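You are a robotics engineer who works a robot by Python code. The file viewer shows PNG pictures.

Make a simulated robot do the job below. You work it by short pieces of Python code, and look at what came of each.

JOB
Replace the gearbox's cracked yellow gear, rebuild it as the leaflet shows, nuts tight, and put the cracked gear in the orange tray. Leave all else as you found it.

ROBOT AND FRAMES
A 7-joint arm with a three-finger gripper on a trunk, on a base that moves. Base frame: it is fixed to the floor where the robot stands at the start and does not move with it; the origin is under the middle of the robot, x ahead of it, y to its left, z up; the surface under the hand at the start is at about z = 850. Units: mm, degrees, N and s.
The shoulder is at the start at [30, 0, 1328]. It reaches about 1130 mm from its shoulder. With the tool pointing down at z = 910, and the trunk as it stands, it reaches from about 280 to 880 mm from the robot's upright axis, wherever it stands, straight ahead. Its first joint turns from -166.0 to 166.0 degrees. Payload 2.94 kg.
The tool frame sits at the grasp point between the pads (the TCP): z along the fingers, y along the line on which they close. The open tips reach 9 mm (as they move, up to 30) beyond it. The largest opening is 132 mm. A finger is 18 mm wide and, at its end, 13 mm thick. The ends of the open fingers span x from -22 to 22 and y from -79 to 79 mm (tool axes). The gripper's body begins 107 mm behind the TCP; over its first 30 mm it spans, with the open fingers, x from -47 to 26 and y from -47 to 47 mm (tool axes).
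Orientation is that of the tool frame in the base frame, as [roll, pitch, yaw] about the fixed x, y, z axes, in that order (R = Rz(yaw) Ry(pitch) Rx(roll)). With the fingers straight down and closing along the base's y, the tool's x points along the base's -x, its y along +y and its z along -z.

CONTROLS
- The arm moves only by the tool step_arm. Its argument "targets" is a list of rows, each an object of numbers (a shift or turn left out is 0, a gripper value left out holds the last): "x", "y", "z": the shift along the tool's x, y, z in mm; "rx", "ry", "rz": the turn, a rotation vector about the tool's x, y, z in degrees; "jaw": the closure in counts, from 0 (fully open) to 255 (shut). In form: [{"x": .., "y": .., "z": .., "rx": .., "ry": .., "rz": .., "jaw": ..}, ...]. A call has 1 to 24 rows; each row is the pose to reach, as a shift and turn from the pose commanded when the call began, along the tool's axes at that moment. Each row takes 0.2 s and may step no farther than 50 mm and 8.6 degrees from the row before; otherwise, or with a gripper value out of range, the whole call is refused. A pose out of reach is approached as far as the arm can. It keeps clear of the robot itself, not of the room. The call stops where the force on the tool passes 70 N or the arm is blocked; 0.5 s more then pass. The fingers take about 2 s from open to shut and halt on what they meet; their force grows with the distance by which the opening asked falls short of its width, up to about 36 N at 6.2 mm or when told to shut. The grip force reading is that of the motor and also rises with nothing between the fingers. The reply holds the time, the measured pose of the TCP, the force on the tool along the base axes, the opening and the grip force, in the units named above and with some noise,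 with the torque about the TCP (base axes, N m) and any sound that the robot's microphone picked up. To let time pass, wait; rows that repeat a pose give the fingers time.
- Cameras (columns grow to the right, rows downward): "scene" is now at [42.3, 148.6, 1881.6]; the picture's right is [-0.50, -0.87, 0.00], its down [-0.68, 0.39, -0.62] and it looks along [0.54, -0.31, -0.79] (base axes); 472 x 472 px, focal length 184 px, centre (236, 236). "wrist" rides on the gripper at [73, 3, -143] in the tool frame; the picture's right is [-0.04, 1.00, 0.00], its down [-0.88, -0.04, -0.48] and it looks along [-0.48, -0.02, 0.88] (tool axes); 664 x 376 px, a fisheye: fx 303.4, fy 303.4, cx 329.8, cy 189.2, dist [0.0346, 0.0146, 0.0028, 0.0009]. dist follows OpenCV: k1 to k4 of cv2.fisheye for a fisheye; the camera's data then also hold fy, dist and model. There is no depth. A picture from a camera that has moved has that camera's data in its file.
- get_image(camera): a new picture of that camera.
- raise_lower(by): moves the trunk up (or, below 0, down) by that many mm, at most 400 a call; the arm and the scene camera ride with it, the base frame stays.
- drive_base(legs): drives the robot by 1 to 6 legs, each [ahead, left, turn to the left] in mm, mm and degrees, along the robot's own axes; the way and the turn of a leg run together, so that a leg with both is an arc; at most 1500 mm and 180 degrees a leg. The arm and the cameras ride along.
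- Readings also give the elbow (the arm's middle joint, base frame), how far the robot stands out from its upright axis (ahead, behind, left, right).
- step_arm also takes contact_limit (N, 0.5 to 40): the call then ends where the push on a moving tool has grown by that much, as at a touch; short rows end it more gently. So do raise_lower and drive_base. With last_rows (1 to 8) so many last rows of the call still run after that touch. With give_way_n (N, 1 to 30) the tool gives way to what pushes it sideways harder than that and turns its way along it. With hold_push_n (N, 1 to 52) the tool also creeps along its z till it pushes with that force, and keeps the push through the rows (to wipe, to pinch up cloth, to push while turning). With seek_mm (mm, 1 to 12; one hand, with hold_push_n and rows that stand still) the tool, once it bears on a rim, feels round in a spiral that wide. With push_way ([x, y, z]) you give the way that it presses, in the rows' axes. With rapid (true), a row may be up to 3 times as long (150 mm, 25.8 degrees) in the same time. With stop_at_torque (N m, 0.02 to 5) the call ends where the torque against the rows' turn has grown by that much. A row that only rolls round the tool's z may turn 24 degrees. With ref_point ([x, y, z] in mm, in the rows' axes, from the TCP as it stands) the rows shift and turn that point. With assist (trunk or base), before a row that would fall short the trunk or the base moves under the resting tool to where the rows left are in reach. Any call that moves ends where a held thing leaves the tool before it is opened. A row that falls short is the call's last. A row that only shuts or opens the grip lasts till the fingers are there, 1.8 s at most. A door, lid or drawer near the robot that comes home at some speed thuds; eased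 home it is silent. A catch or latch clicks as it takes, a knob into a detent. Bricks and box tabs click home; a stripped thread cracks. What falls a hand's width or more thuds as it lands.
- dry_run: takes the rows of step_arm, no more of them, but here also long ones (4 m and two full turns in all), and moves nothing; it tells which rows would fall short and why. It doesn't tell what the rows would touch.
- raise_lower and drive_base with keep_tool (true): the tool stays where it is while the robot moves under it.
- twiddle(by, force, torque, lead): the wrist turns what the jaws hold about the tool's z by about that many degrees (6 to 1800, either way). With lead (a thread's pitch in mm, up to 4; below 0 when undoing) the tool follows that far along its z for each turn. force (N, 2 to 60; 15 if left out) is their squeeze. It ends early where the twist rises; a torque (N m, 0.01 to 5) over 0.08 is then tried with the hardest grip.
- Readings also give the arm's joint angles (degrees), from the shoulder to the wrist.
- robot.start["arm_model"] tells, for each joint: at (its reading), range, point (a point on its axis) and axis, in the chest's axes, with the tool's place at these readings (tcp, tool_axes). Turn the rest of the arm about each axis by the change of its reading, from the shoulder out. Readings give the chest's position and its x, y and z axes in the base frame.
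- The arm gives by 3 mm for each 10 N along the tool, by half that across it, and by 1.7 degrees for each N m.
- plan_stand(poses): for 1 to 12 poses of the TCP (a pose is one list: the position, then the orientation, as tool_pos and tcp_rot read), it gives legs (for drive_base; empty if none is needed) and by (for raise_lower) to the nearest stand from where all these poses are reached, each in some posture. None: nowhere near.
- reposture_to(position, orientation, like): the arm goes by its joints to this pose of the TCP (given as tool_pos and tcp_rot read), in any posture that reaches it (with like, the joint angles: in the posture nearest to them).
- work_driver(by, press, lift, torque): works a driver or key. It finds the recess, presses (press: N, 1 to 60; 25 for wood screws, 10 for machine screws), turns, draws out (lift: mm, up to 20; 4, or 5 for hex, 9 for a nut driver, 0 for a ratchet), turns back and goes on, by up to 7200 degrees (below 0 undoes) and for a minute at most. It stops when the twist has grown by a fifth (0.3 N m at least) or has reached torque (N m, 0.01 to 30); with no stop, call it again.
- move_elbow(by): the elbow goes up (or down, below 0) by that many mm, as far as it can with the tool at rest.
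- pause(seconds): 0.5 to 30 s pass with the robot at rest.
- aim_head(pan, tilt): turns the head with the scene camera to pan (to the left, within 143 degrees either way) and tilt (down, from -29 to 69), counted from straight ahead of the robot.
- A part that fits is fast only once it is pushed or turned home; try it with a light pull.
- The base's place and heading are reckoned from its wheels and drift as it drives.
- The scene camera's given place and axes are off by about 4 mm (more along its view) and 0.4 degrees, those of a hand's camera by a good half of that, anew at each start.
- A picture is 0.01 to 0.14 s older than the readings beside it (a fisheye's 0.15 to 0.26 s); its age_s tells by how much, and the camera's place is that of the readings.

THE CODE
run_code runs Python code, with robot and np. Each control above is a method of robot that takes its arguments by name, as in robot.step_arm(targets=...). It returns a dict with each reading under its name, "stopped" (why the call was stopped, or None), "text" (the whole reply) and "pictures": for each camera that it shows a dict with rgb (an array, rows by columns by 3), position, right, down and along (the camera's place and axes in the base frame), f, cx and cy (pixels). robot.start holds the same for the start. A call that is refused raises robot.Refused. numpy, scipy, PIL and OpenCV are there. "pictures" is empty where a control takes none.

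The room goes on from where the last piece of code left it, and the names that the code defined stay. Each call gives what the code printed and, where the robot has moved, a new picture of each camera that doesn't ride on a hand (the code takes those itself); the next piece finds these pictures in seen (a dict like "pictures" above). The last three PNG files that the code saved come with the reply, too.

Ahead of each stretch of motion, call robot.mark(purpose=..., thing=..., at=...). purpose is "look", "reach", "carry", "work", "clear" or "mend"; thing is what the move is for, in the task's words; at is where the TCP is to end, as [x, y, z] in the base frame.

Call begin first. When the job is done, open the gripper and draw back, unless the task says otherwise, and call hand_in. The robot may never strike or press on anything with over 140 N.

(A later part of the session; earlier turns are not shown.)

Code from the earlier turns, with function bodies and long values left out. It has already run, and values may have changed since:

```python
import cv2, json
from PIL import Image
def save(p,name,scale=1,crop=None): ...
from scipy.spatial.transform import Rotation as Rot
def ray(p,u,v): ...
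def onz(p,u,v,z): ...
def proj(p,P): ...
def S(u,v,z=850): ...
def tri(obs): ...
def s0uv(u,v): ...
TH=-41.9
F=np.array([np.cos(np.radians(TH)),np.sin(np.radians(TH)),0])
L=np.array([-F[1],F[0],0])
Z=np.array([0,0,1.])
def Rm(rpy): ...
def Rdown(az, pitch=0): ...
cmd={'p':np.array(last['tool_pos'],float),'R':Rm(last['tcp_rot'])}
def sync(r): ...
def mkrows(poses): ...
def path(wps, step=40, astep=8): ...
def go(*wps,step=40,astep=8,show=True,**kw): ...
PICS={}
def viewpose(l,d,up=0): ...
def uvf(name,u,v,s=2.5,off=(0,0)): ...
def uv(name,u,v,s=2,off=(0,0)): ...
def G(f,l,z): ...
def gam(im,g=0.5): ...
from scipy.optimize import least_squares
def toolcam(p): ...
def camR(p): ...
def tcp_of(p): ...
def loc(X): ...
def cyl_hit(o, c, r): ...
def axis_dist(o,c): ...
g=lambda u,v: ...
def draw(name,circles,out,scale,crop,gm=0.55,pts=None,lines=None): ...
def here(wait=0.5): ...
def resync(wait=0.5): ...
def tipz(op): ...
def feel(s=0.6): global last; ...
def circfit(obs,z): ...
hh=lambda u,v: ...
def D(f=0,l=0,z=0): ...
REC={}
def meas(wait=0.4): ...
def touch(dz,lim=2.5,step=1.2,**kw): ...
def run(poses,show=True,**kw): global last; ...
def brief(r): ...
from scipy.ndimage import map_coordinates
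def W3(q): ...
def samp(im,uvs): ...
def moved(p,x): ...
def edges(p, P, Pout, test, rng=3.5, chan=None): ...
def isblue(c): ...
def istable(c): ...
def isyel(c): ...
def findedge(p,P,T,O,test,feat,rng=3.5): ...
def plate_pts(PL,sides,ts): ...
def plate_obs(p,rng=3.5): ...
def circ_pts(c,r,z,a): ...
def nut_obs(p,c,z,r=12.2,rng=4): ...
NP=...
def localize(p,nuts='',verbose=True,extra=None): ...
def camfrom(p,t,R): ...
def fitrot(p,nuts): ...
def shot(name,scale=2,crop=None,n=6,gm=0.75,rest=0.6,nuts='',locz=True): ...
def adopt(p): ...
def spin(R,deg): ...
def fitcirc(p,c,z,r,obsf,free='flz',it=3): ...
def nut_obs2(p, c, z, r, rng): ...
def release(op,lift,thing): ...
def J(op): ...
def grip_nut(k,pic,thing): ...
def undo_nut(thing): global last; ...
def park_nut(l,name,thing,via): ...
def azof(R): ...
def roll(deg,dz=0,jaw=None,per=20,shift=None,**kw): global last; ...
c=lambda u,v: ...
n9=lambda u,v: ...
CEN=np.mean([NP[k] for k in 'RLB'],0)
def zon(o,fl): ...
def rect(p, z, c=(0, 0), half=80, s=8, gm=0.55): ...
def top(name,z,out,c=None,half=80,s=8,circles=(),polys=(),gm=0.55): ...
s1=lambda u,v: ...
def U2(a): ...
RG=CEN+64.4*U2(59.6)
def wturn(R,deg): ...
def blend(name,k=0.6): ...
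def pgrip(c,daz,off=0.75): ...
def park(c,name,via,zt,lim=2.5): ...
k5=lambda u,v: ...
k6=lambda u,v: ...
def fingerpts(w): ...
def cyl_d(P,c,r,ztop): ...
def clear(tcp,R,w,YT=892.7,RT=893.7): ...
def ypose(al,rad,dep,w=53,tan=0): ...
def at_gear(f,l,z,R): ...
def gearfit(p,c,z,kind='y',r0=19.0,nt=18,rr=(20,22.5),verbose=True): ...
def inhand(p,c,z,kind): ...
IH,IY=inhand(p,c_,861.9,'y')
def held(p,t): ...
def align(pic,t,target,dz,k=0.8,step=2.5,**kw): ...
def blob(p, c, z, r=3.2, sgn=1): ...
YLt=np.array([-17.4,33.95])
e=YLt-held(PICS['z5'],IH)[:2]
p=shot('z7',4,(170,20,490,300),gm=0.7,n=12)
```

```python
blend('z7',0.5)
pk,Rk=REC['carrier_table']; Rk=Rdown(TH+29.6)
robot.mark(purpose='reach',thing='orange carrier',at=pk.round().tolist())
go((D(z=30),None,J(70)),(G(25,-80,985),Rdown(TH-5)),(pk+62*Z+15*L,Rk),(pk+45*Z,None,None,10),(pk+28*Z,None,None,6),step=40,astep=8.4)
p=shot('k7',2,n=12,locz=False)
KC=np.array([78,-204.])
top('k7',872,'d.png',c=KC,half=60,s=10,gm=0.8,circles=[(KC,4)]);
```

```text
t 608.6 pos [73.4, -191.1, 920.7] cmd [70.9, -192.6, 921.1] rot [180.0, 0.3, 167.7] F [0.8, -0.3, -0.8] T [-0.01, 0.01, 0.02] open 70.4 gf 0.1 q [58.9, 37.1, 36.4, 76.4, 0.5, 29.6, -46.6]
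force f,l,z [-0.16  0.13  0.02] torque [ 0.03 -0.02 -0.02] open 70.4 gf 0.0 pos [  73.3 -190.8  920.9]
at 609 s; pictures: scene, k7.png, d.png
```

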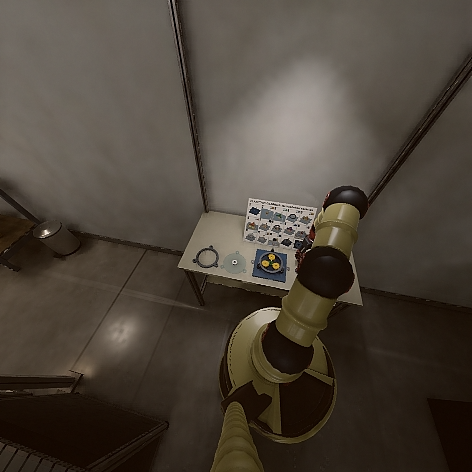

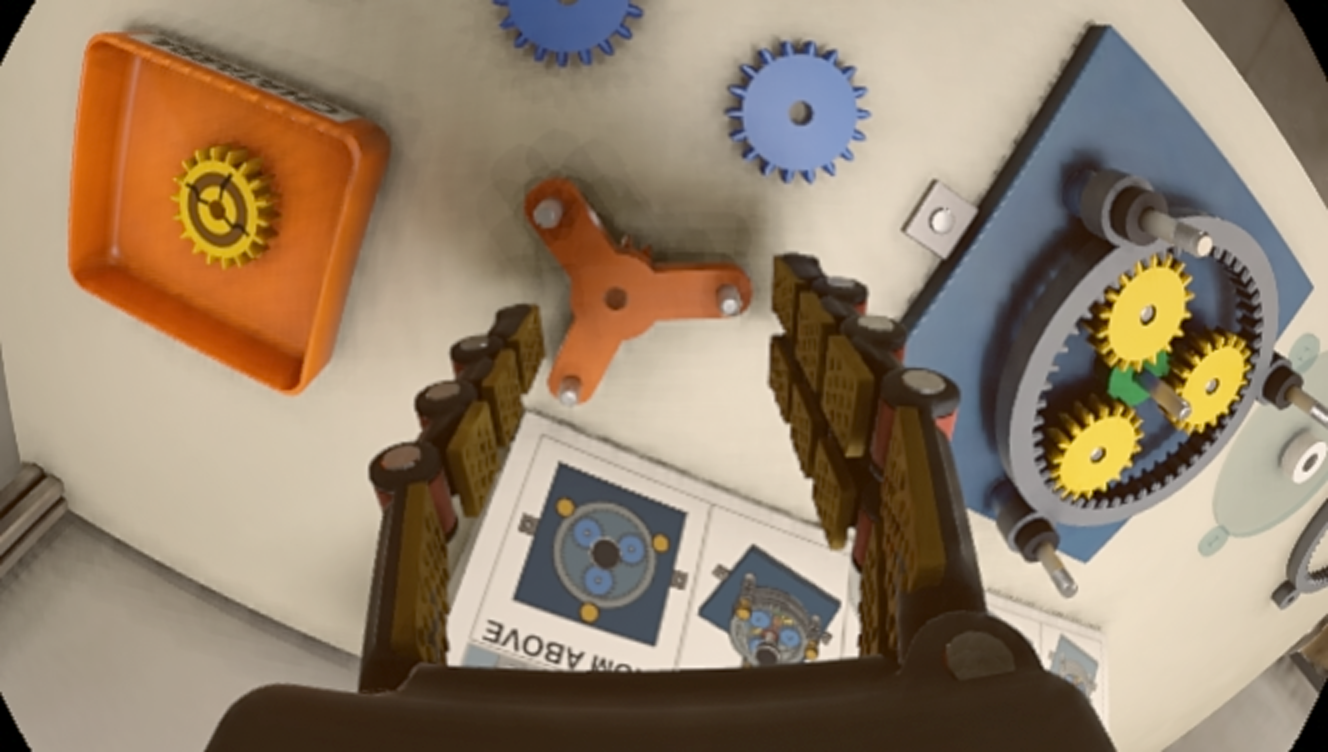

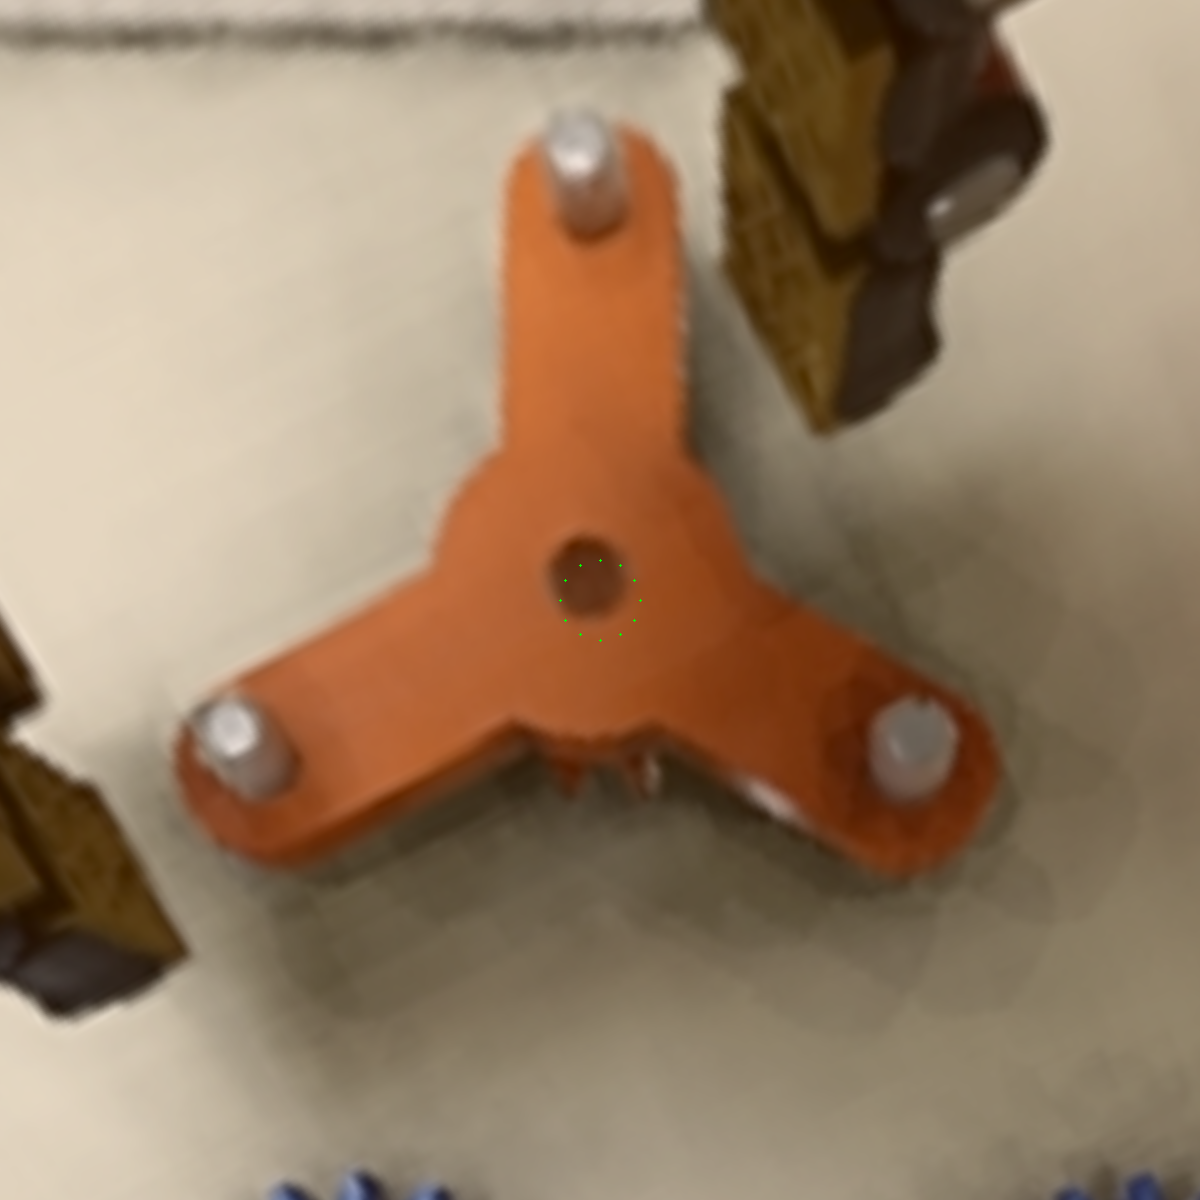

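```python
adopt(PICS['k7'])
go((G(72.8,-190.3,905),None),(G(72.8,-190.3,893.6),None),step=5,show=False)
go((None,None,255))
p=shot('k8',4,(190,40,470,290),gm=0.8,locz=False)
def darkblob(p,c,z,r=4.0):
    im=p['rgb'].astype(float).sum(-1); a=np.linspace(0,2*np.pi,48,endpoint=False); c=np.array(c,float)
    def ring(c,rr): 
        U=proj(p,W3(np.stack([c[0]+rr*np.cos(a),c[1]+rr*np.sin(a),a*0+z],-1))); return map_coordinates(im,[U[:,1],U[:,0]],order=1)
    sc=lambda c: -np.abs(ring(c,r-0.7)-ring(c,r+0.7)).mean()
    b=min((sc(c+[i,j]),i,j) for i in np.arange(-3,3.1,.4) for j in np.arange(-3,3.1,.4)); c=c+b[1:]
    b=min((sc(c+[i,j]),i,j) for i in np.arange(-.4,.41,.1) for j in np.arange(-.4,.41,.1)); return (c+b[1:]).round(2)
def carrier_inhand(p,ztop):
    c0=held(p,np.array([0,-14.6,21.2]))[:2]; c=darkblob(p,c0,ztop); az=azof(p['R'])-TH+90
    pins=[blob(p,c+37*U2(az+k),ztop+11.6,2.8) for k in (0,120,240)]
    ang=[(np.degrees(np.arctan2(*(q-np.mean(pins,0))[::-1]))-az-k+180)%360-180 for q,k in zip(pins,(0,120,240))]
    t=p['R'].T@(G(*c,ztop)-p['tcp']); t2=p['R'].T@(G(*np.mean(pins,0),ztop)-p['tcp']); print('bore',t.round(2),'pins',t2.round(2),'ang',np.round(ang,1)); return t
for n in ('k4','k5'): carrier_inhand(PICS[n],loc(PICS[n]['tcp'])[2]-21.25)
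KH=carrier_inhand(p,871.8)
```

```text
t 612.3 pos [71.2, -191.2, 895.1] cmd [72.8, -190.3, 893.6] rot [179.9, 0.1, 167.6] F [0.1, 1.3, 0.0] T [0.01, -0.01, -0.02] open 61.6 gf 34.1 q [58.8, 39.9, 36.8, 74.8, 0.4, 28.3, -46.5]
  >> mean force: [0.03, 0.15, 0.08]
force f,l,z [-0.01  0.16  0.48] torque [ 0.02 -0.01  0.  ] open 61.6 gf 34.3 pos [  71.  -191.1  895.1]
bore [ -0.12 -15.01  21.22] pins [  0.33 -14.79  21.22] ang [-0.1 -0.  -0.3]
bore [ -0.12 -15.01  21.2 ] pins [  0.27 -14.94  21.2 ] ang [-0.2 -0.4 -0.4]
bore [ -1.06 -14.75  23.28] pins [ -0.36 -15.04  23.27] ang [0.7 2.  0.3]
at 613 s; pictures: scene, k8.png
```

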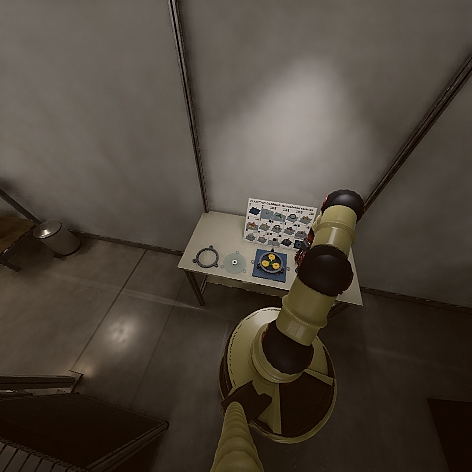

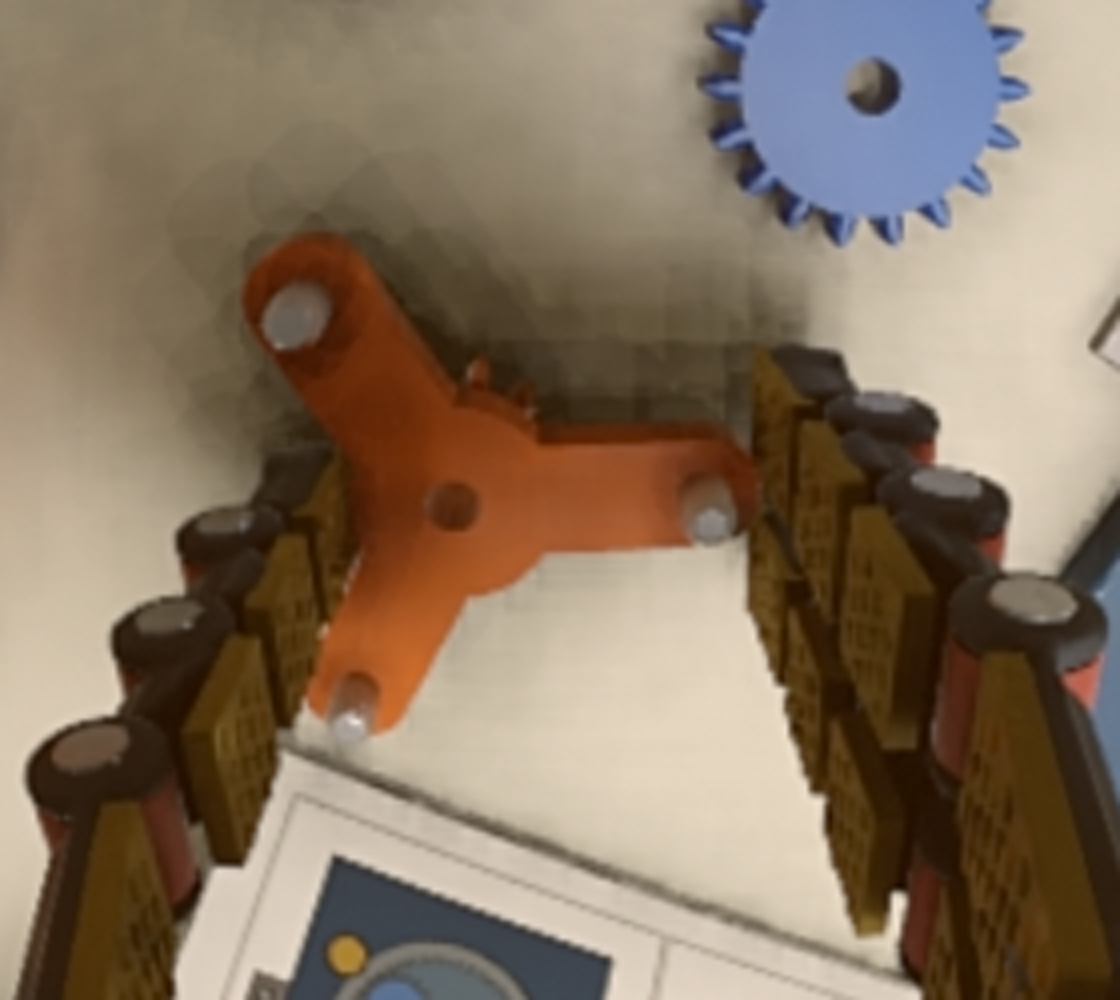

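```python
KH=np.array([-0.5,-14.9,22.3])
Rk=Rdown(TH+29.2); tk=G(*CEN,902.5)-Rk@KH; print(loc(tk))
robot.mark(purpose='carry',thing='orange carrier',at=tk.round().tolist())
go((D(z=20),None,None,10),(G(55,-160,985),None),(G(5,-20,992),Rk),(tk+60*Z,None,None,15),(tk+42*Z,None,None,6),step=40)
p=shot('k9',4,(190,20,470,290),gm=0.7); print('held',held(p,KH).round(2),'target',CEN); carrier_inhand(p,held(p,KH)[2]);
```

```text
[ -7.27729118  14.29989985 924.8       ]
t 616.1 pos [-9.1, 16.1, 967.0] cmd [-7.3, 14.3, 966.8] rot [179.9, 0.1, 167.6] F [0.3, -0.5, -0.1] T [0.01, -0.01, -0.05] open 61.6 gf 33.9 q [38.6, 20.9, 42.1, 93.6, 0.5, 23.1, -26.3]
force f,l,z [-0.01  0.13 -0.73] torque [0.02 0.02 0.  ] open 61.6 gf 34.3 pos [ -9.1  15.9 967.2]
  loc: corr [-0.71 -1.89 -0.47  0.    0.01  0.07] n [39 20 35 44] med 0.06 TCP [ -9.83  14.1  966.72] cmd [ -7.28  14.3  966.8 ]
held [ -2.03   1.44 944.39] target [0.42827878 1.53729073]
bore [ -0.56 -15.04  22.3 ] pins [ -0.16 -14.92  22.3 ] ang [-0.5 -0.4 -0.3]
at 617 s; pictures: scene, k9.png
```

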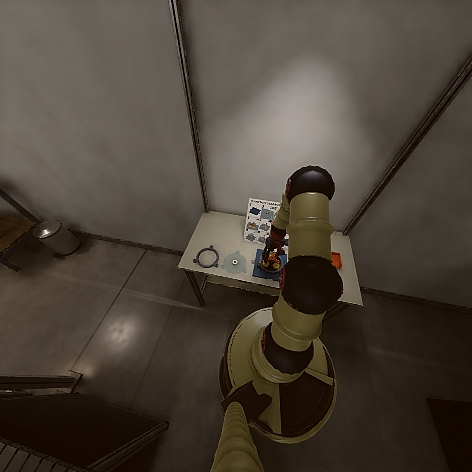

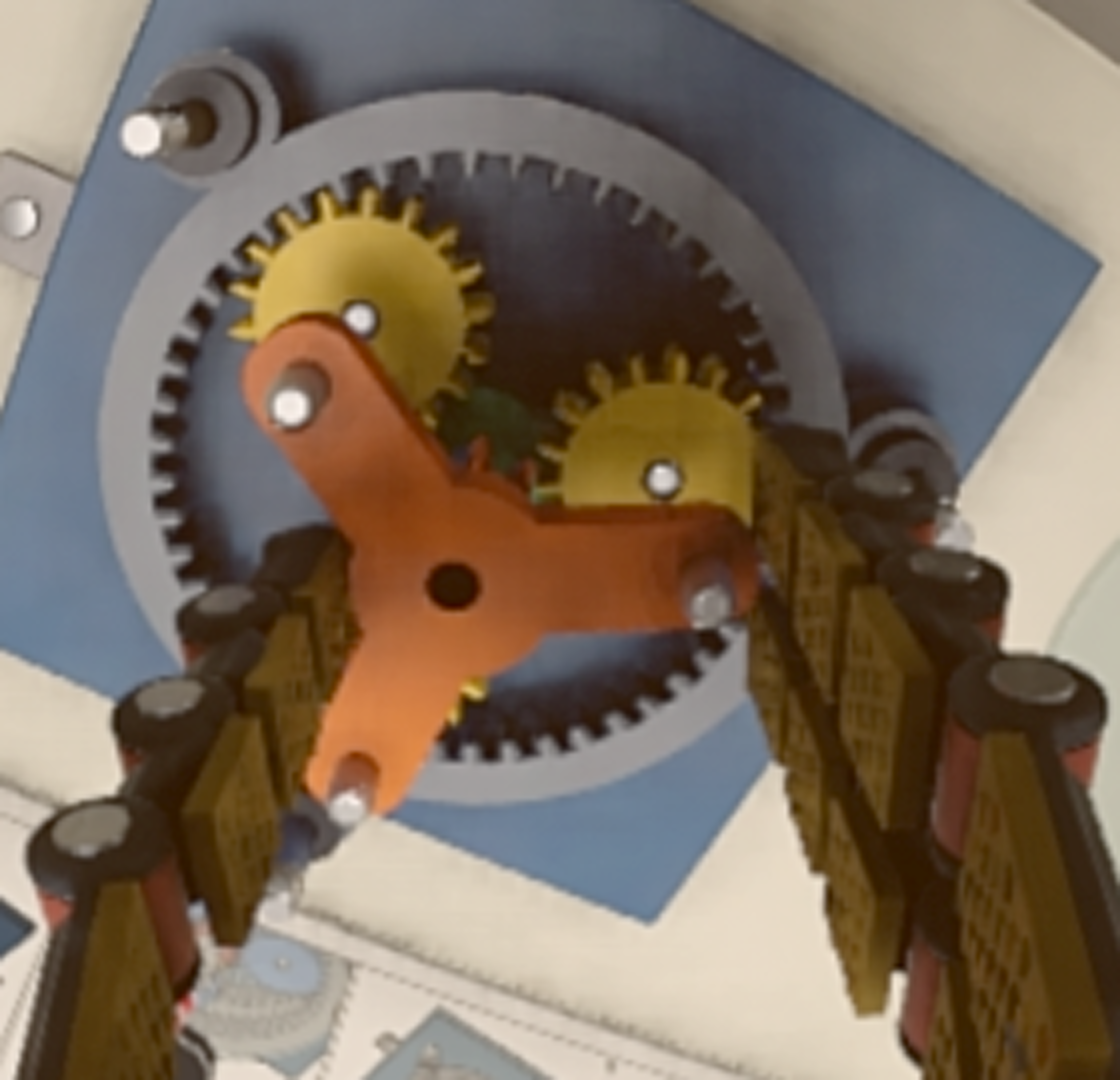

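```python
KH=np.array([0,-14.9,21.4])
align('k9',KH,CEN,-8.5,k=0.75)
p=shot('k10',0); print('held',held(p,KH).round(2),'target',CEN)
```

```text
t 618.1 pos [-7.0, 13.2, 959.3] cmd [-5.1, 14.6, 958.3] rot [179.9, 0.1, 167.6] F [-0.5, -0.5, -0.5] T [0.0, 0.03, 0.01] open 61.6 gf 34.5 q [38.7, 22.0, 42.2, 92.8, 0.5, 22.8, -26.4]
force f,l,z [-0.06 -0.01 -0.53] torque [-0.   -0.01  0.05] open 61.6 gf 33.8 pos [ -7.1  13.2 959.4]
  loc: corr [-0.1   0.19  0.06  0.01  0.01  0.11] n [40 21 35 43] med 0.07 TCP [ -7.33  13.52 959.45] cmd [ -5.11  14.56 958.3 ]
held [  0.05   0.62 938.02] target [0.42827878 1.53729073]
at 619 s; pictures: scene
```

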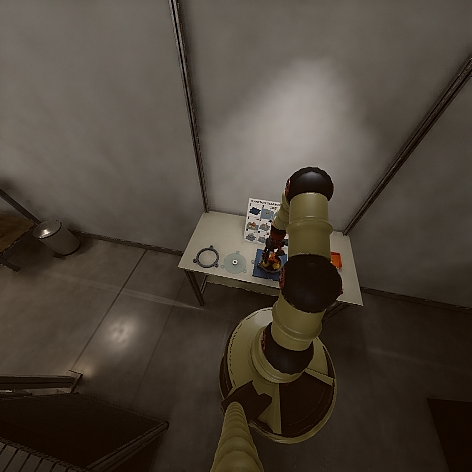

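```python
go((D(0.2,0.6,-2),None),(D(0.2,0.6,-10),None),(D(0.2,0.6,-21),None,None,2.8),(D(0.2,0.6,-38),None,None,1.7),step=1.4,contact_limit=5)
p=shot('k11',4,(190,40,470,290),gm=0.7); print('held',held(p,KH).round(2),'target',CEN)
```

```text
t 623.6 pos [-7.3, 14.4, 924.5] cmd [-4.9, 15.2, 924.5] rot [179.8, 0.3, 167.2] F [0.3, -1.2, -1.0] T [-0.02, -0.01, -0.01] open 61.6 gf 33.8 q [38.6, 25.7, 43.5, 90.6, 0.9, 19.9, -26.3]
  >> stopped in row 22: the force on the tool changed by as much as was asked; the commanded pose now lies on the row's line, as far along as the tool got
force f,l,z [ 0.33 -0.52 -0.04] torque [-0.02 -0.07 -0.03] open 61.6 gf 34.2 pos [ -7.6  14.6 924.7]
  loc: corr [-0.07 -0.42  0.37 -0.01  0.04  0.09] n [42 18 33 37] med 0.07 TCP [ -7.73  14.17 925.02] cmd [ -4.91  15.16 924.5 ]
held [ -0.39   1.24 903.6 ] target [0.42827878 1.53729073]
at 624 s; pictures: scene, k11.png
```

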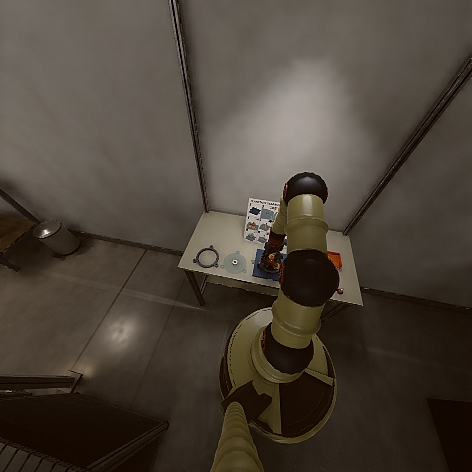

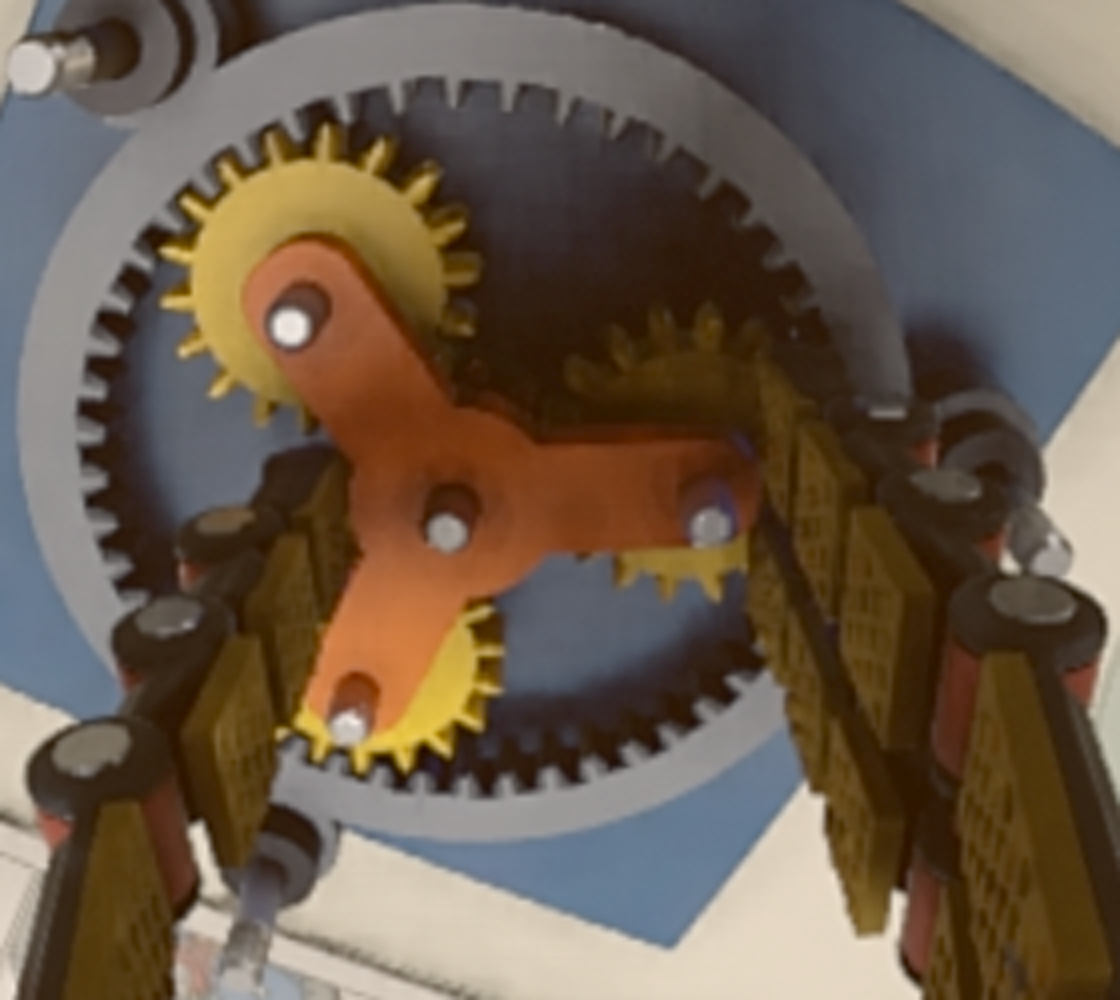

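```python
go((D(z=-1.6),None),step=0.8,show=False)
p=shot('k12',0); print('held',held(p,KH).round(2))
cmd['p']=cmd['p']+0.7*np.array([1,1,0])*(PICS['k11']['tcp']-cmd['p'])
release(70,40,'orange carrier')
p=shot('k13',2,n=8)
az=-0.4; pins={k:blob(p,CEN+37*U2(a),914,2.8) for k,a in dict(B=0,L=120,R=240).items()}; print(pins,{k:np.degrees(np.arctan2(*(v-CEN)[::-1])).round(1) for k,v in pins.items()})
print({k:blob(PICS['k1'],CEN+37*U2(a),914,2.8) for k,a in dict(B=0,L=120,R=240).items()})
```

```text
force f,l,z [-0.73 -2.67  3.94] torque [-0.06  0.04  0.  ] open 61.6 gf 34.1 pos [ -7.5  14.6 924.5]
  loc: corr [-0.09 -0.35  0.24  0.01 -0.    0.07] n [42 18 34 38] med 0.07 TCP [ -7.62  14.38 924.74] cmd [ -4.91  15.16 922.9 ]
held [ -0.33   1.39 903.34]
force f,l,z [-0.17  0.2  -0.06] torque [-0.04 -0.05  0.01] open 69.6 gf 0.0 pos [ -4.9  14.1 960.8]
  loc: corr [-1.45 -0.56 -0.44  0.05  0.03 -0.04] n [39 19 37 43] med 0.05 TCP [ -6.47  13.6  960.31] cmd [ -6.89  14.47 962.9 ]
{'B': array([36.83,  0.64]), 'L': array([-17.57,  33.88]), 'R': array([-18.97, -30.11])} {'B': np.float64(-1.4), 'L': np.float64(119.1), 'R': np.float64(-121.5)}
{'B': array([36.83,  0.74]), 'L': array([-17.87,  33.88]), 'R': array([-19.07, -30.11])}
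at 628 s; pictures: scene, k13.png
```

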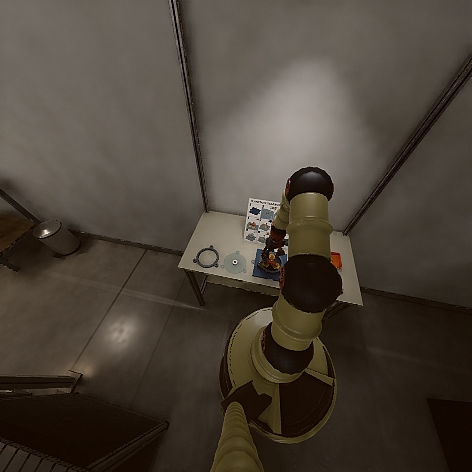

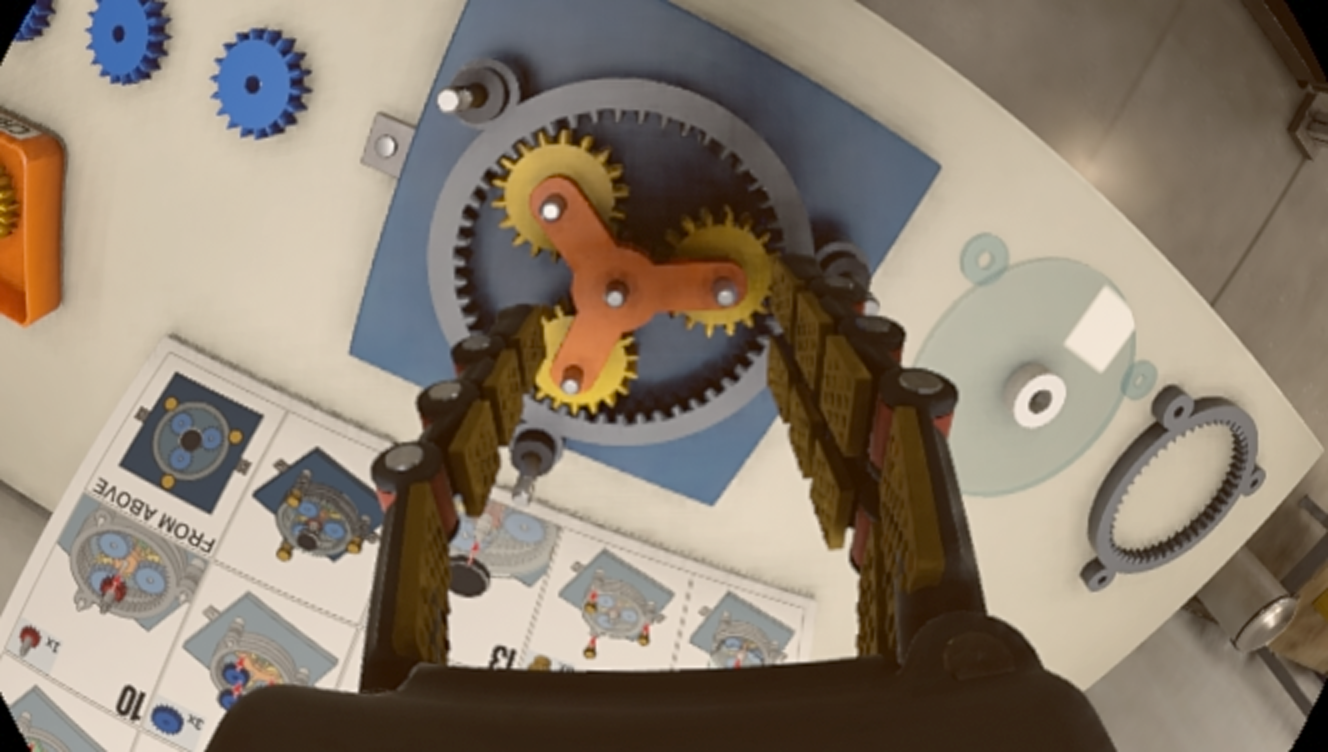

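```python
blend('k13',0.5)
pr,Rr=REC['ring_table']; Rr=Rdown(TH-31.8)
robot.mark(purpose='reach',thing='upper ring gear',at=pr.round().tolist())
go((G(0,60,985),Rdown(TH+20),J(24)),(G(0,380,960),Rdown(TH-28)),(pr+48*Z-10*L,Rr),(pr+38*Z,None,None,8),(pr+24*Z,None,None,5),step=45,astep=8.4)
p=shot('r7',2,n=12,locz=False)
def grey_obs(p,c,z,r,rng,amin=None):
    a=np.linspace(0,2*np.pi,int(max(40,r*3)),endpoint=False); P,T,O=circ_pts(c,r,z,a)
    isring=lambda i:(np.abs(i[...,2]-i[...,0])<0.16*i[...,0]+4)&(i[...,0]>45)
    ok,U,n=findedge(p,P,T,O,lambda i,o:isring(i)&(o[...,0]>i[...,0]+25)&(o[...,2]<0.9*o[...,0]),lambda c:-c[...,0],rng)
    ok&=((p['position']-P)*O).sum(1)<0
    return a[ok],U[ok],n[ok]
RC=np.array([-34.,405.5])
print(fitcirc(p,RC,864,72.1,grey_obs,'fl'),fitcirc(PICS['r6'],RC,864,72.1,grey_obs,'fl'),loc(PICS['r6']['tcp']))
top('r7',864,'d.png',c=RC,half=100,s=6,gm=0.8,circles=[(RC,72.1),(RC,57)]+[(RC+82.2*U2(a-.4),4) for a in (0,120,240)]);
```

```text
t 632.3 pos [-2.0, 461.7, 909.7] cmd [-2.0, 461.0, 907.2] rot [179.9, 0.3, 106.3] F [0.5, 0.0, 0.0] T [-0.01, -0.02, -0.04] open 24.5 gf 0.1 q [-1.1, 49.7, 29.1, 61.6, -0.3, 39.1, 75.2]
force f,l,z [-0.   -0.06  0.01] torque [-0.01  0.01  0.02] open 24.5 gf 0.1 pos [ -2.1 461.8 909.6]
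(array([-33.26, 404.8 , 864.  ,  72.1 ]), 100, np.float64(0.11)) (array([-34.07, 406.73, 864.  ,  72.1 ]), 103, np.float64(0.17)) [ -0.49409074 461.59438458 883.2       ]
at 633 s; pictures: scene, r7.png, d.png
```

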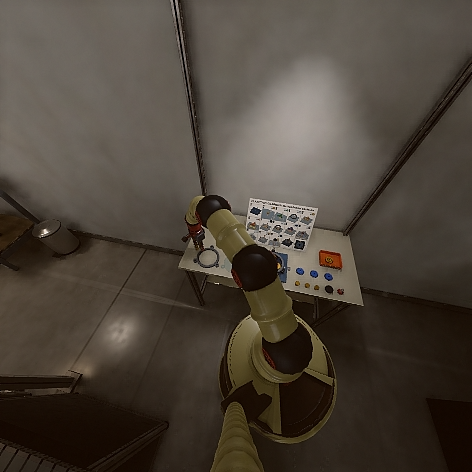

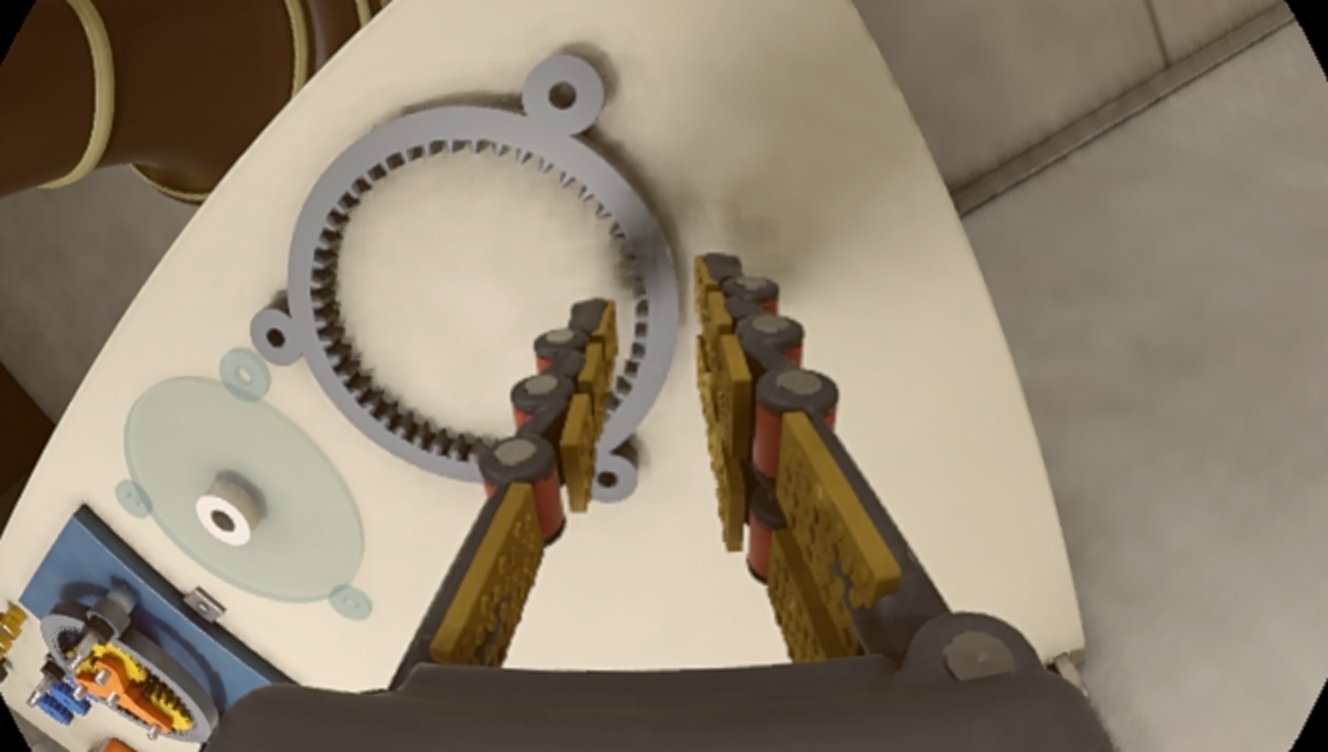

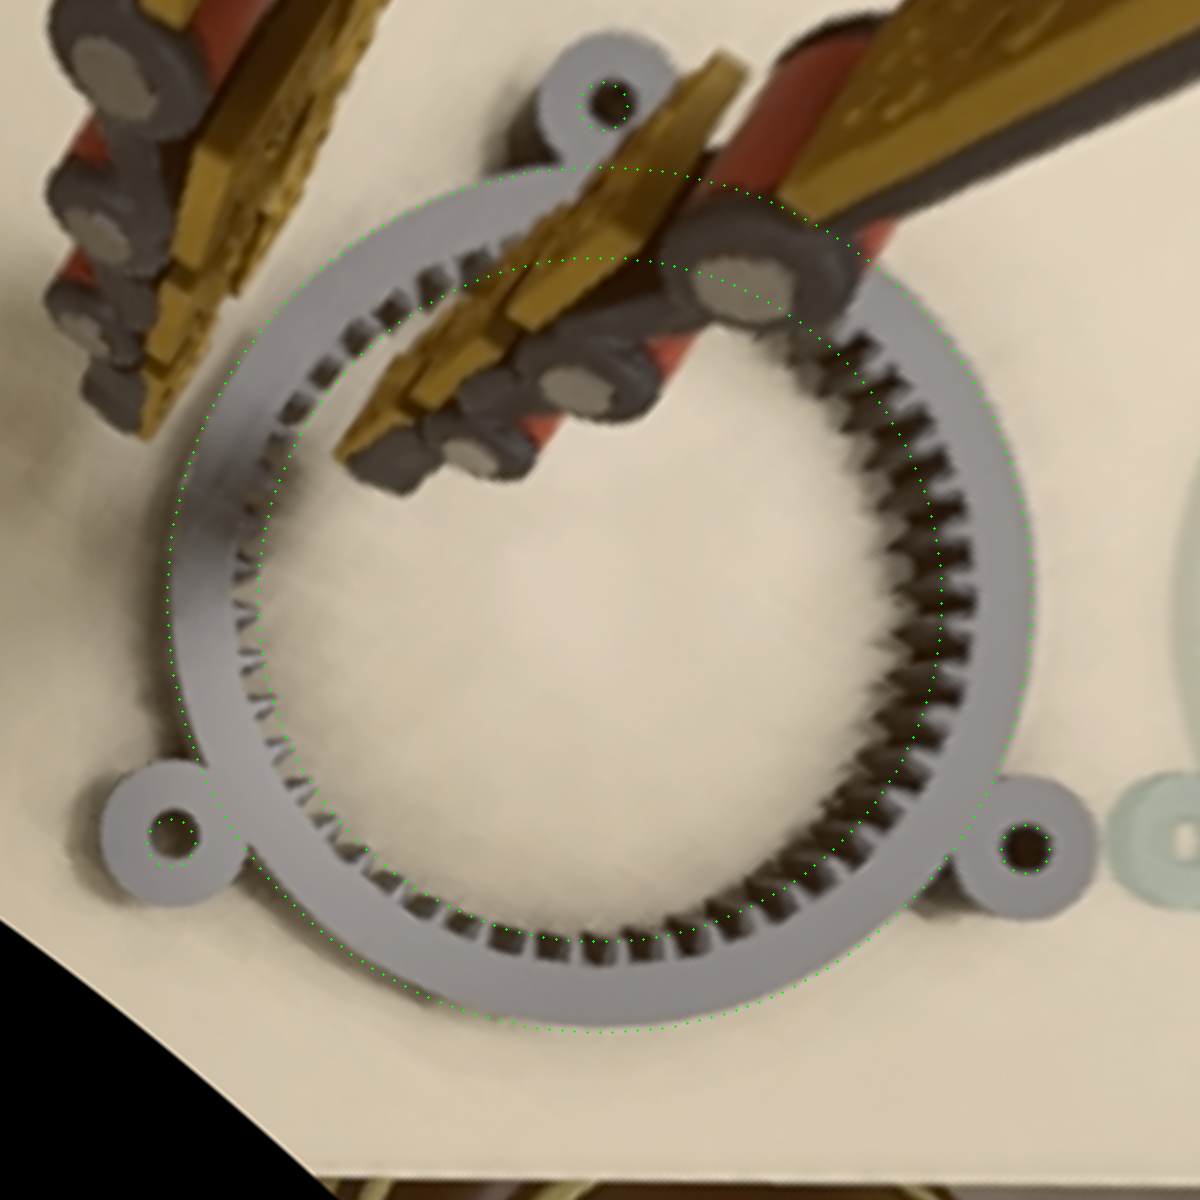

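```python
adopt(PICS['r7'])
go((G(-0.3,460,897),None),(G(-0.3,460,883.6),None),step=5,show=False)
go((None,None,255))
p=shot('r8',0,locz=False)
robot.mark(purpose='carry',thing='upper ring gear',at=G(*RG,935).round().tolist())
go((D(z=10),None,None,3),(D(z=45),None,None,18))
p=shot('r9',2,n=12,locz=False)
```

```text
t 635.7 pos [-0.6, 459.0, 881.6] cmd [-0.3, 460.0, 883.6] rot [179.9, 0.3, 106.3] F [-0.7, 0.5, 0.1] T [-0.01, 0.01, -0.04] open 14.9 gf 35.4 q [-0.8, 52.5, 29.2, 59.9, -0.3, 37.9, 75.2]
  >> mean force: [0.17, -0.04, 0.12]
force f,l,z [-0.58  0.61  0.25] torque [-0.06  0.01 -0.03] open 14.9 gf 35.8 pos [ -0.5 458.9 881.6]
t 638.1 pos [2.1, 460.5, 926.1] cmd [-0.3, 460.0, 928.6] rot [179.9, 0.3, 106.5] F [-0.2, -0.5, -3.3] T [0.09, -0.08, 0.0] open 14.9 gf 35.5 q [-0.7, 48.1, 28.8, 62.4, -0.2, 40.0, 74.9]
force f,l,z [ 0.   -0.25 -2.06] torque [ 0.14 -0.08 -0.01] open 14.9 gf 36.0 pos [  1.8 460.3 926.6]
at 639 s; pictures: scene, r9.png
```

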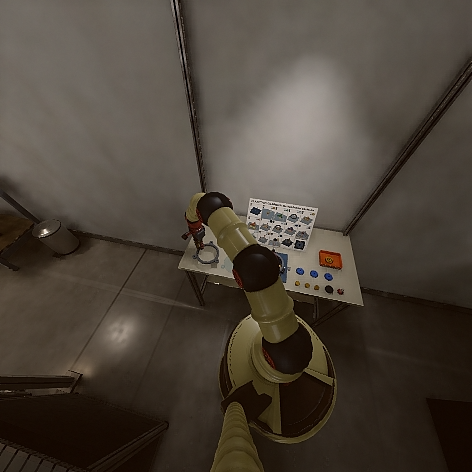

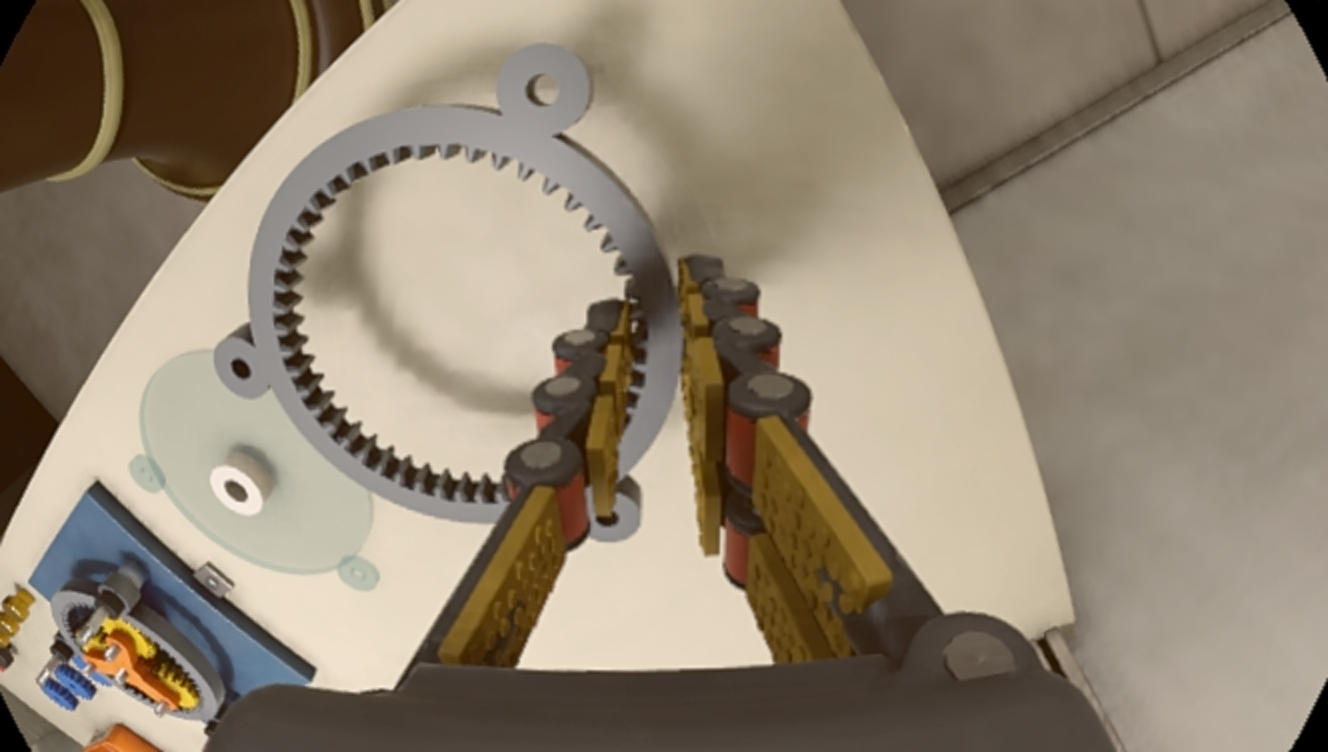

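```python
fm=np.zeros((376,664),np.uint8)
cv2.fillPoly(fm,[np.array([(292,147),(320,147),(312,200),(309,261),(296,261),(290,278),(255,335),(190,345),(250,245),(250,222),(264,190),(274,165)])],1)
cv2.fillPoly(fm,[np.array([(336,124),(365,124),(410,195),(480,310),(380,335),(346,278),(337,180)])],1)
def ring_model(lr=12.2,hr=4.2,R0=72.1,LR=82.2):
    P=[];T=[];O=[]
    def add(c,r,angs,s=1):
        for a in np.radians(angs):
            o=np.array([np.cos(a),np.sin(a),0]); P.append(np.r_[c,0]+r*o); T.append([-o[1],o[0],0]); O.append(s*o)
    add(np.zeros(2),R0,[a for a in np.arange(0,360,2.) if min(a%120,120-a%120)>9])
    for k in (0,120,240):
        add(LR*U2(k),lr,k+np.arange(-125,126,6.)); add(LR*U2(k),hr,np.arange(0,360,15.),-1)
    return np.array(P),np.array(T),np.array(O)
def anyedge(p,P,T,O,rng,mask=None):
    im=p['rgb'].astype(float); a=proj(p,P); t=proj(p,P+0.5*T)-a; n=np.stack([-t[:,1],t[:,0]],1); n/=np.linalg.norm(n,axis=1)[:,None]
    s=np.arange(-rng-1,rng+1.01,0.2); col=samp(im,a[:,None]+s[None,:,None]*n[:,None])
    g=np.linalg.norm(col[:,6:]-col[:,:-6],axis=-1); sg=s[3:-3]; i=(g*np.exp(-(sg/(1.5*rng))**2)).argmax(1); k=np.arange(len(P))
    w=np.where(np.abs(sg[None]-sg[i][:,None])<=1.0,np.clip(g-0.6*g[k,i][:,None],0,None),0); pos=(w*sg).sum(1)/np.maximum(w.sum(1),1e-9)
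    ok=(g[k,i]>14)&(np.abs(pos)<rng)&(a[:,0]>5)&(a[:,0]<658)&(a[:,1]>4)&(a[:,1]<325)
    if mask is not None: ok&=mask[np.clip(a[:,1].astype(int),0,375),np.clip(a[:,0].astype(int),0,663)]==0
    return ok,a+pos[:,None]*n,n
BL=np.stack([F,L,Z],1)
def posefit(p,model,x0,mask=None,out=None,prior=(5,5,3,2,2,3),rngs=(5,3,2,1.5),sil=True,crop=(90,10,400,290)):
    # x: f,l,z of the model's origin, and its turn about f,l,z in degrees
    P,T,O=model; x=np.array(x0,float)
    def tf(x):
        R=BL@Rot.from_rotvec(np.radians(x[3:])).as_matrix(); return W3(x[:3])+P@R.T,T@R.T,O@R.T
    for rng in rngs:
        Pw,Tw,Ow=tf(x); ok,U,n=anyedge(p,Pw,Tw,Ow,rng,mask)
        if sil: ok&=((p['position']-Pw)*Ow).sum(1)<12
        s=least_squares(lambda x: np.r_[((proj(p,tf(x)[0][ok])-U[ok])*n[ok]).sum(1)/0.4,(x-x0)/np.array(prior)],x,loss='soft_l1'); x=s.x
    print('  pose',x.round(2),'n',ok.sum(),'med',(np.median(np.abs(s.fun[:-6]))*.4).round(2))
    if out:
        im=cv2.resize(gam(p['rgb'],.7)[crop[1]:crop[3],crop[0]:crop[2]],None,fx=4,fy=4,interpolation=cv2.INTER_CUBIC)
        for (u,v),o in zip((proj(p,tf(x)[0])-crop[:2]+.5)*4-.5,ok): cv2.circle(im,(int(round(u)),int(round(v))),1,(0,255,0) if o else (255,0,0),-1)
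        Image.fromarray(im).save(out)
    return x
RM=ring_model()
for n,x0 in [('r3',[.4,1.5,915.5,0,0,-.4]),('r4',[.4,1.5,929,0,0,-.4]),('r5',[.4,1.5,949,0,0,-.4]),('r7',[-33.3,404.8,864,0,0,-.9]),('r8',[-33.5,404.5,864,0,0,-.9])]:
    print(n,loc(PICS[n]['tcp']).round(1)); posefit(PICS[n],RM,x0,fm)
p=PICS['r9']; xr=posefit(p,RM,[-31,405.5,907,0,0,0],fm,'d.png')
```

```text
r3 [ 33.4  56.3 935.6]
  pose [  0.17   0.97 916.09   0.26   0.04  -0.27] n 194 med 0.13
r4 [ 32.7  56.9 950.2]
  pose [ -0.37   1.42 929.55   0.82  -0.56  -0.46] n 196 med 0.15
r5 [ 33.5  57.3 970.1]
  pose [  0.29   1.86 949.2    1.07  -0.64  -0.58] n 199 med 0.1
r7 [ -2.1 461.8 909.6]
  pose [-33.22 404.52 863.79   0.11  -0.    -0.96] n 193 med 0.12
r8 [ -0.5 458.9 881.6]
  pose [-32.91 402.96 861.72   0.18  -0.04   0.42] n 204 med 0.1
  pose [-30.48 404.31 906.4    0.29  -0.09   0.5 ] n 190 med 0.11
at 639 s; pictures: d.png
```

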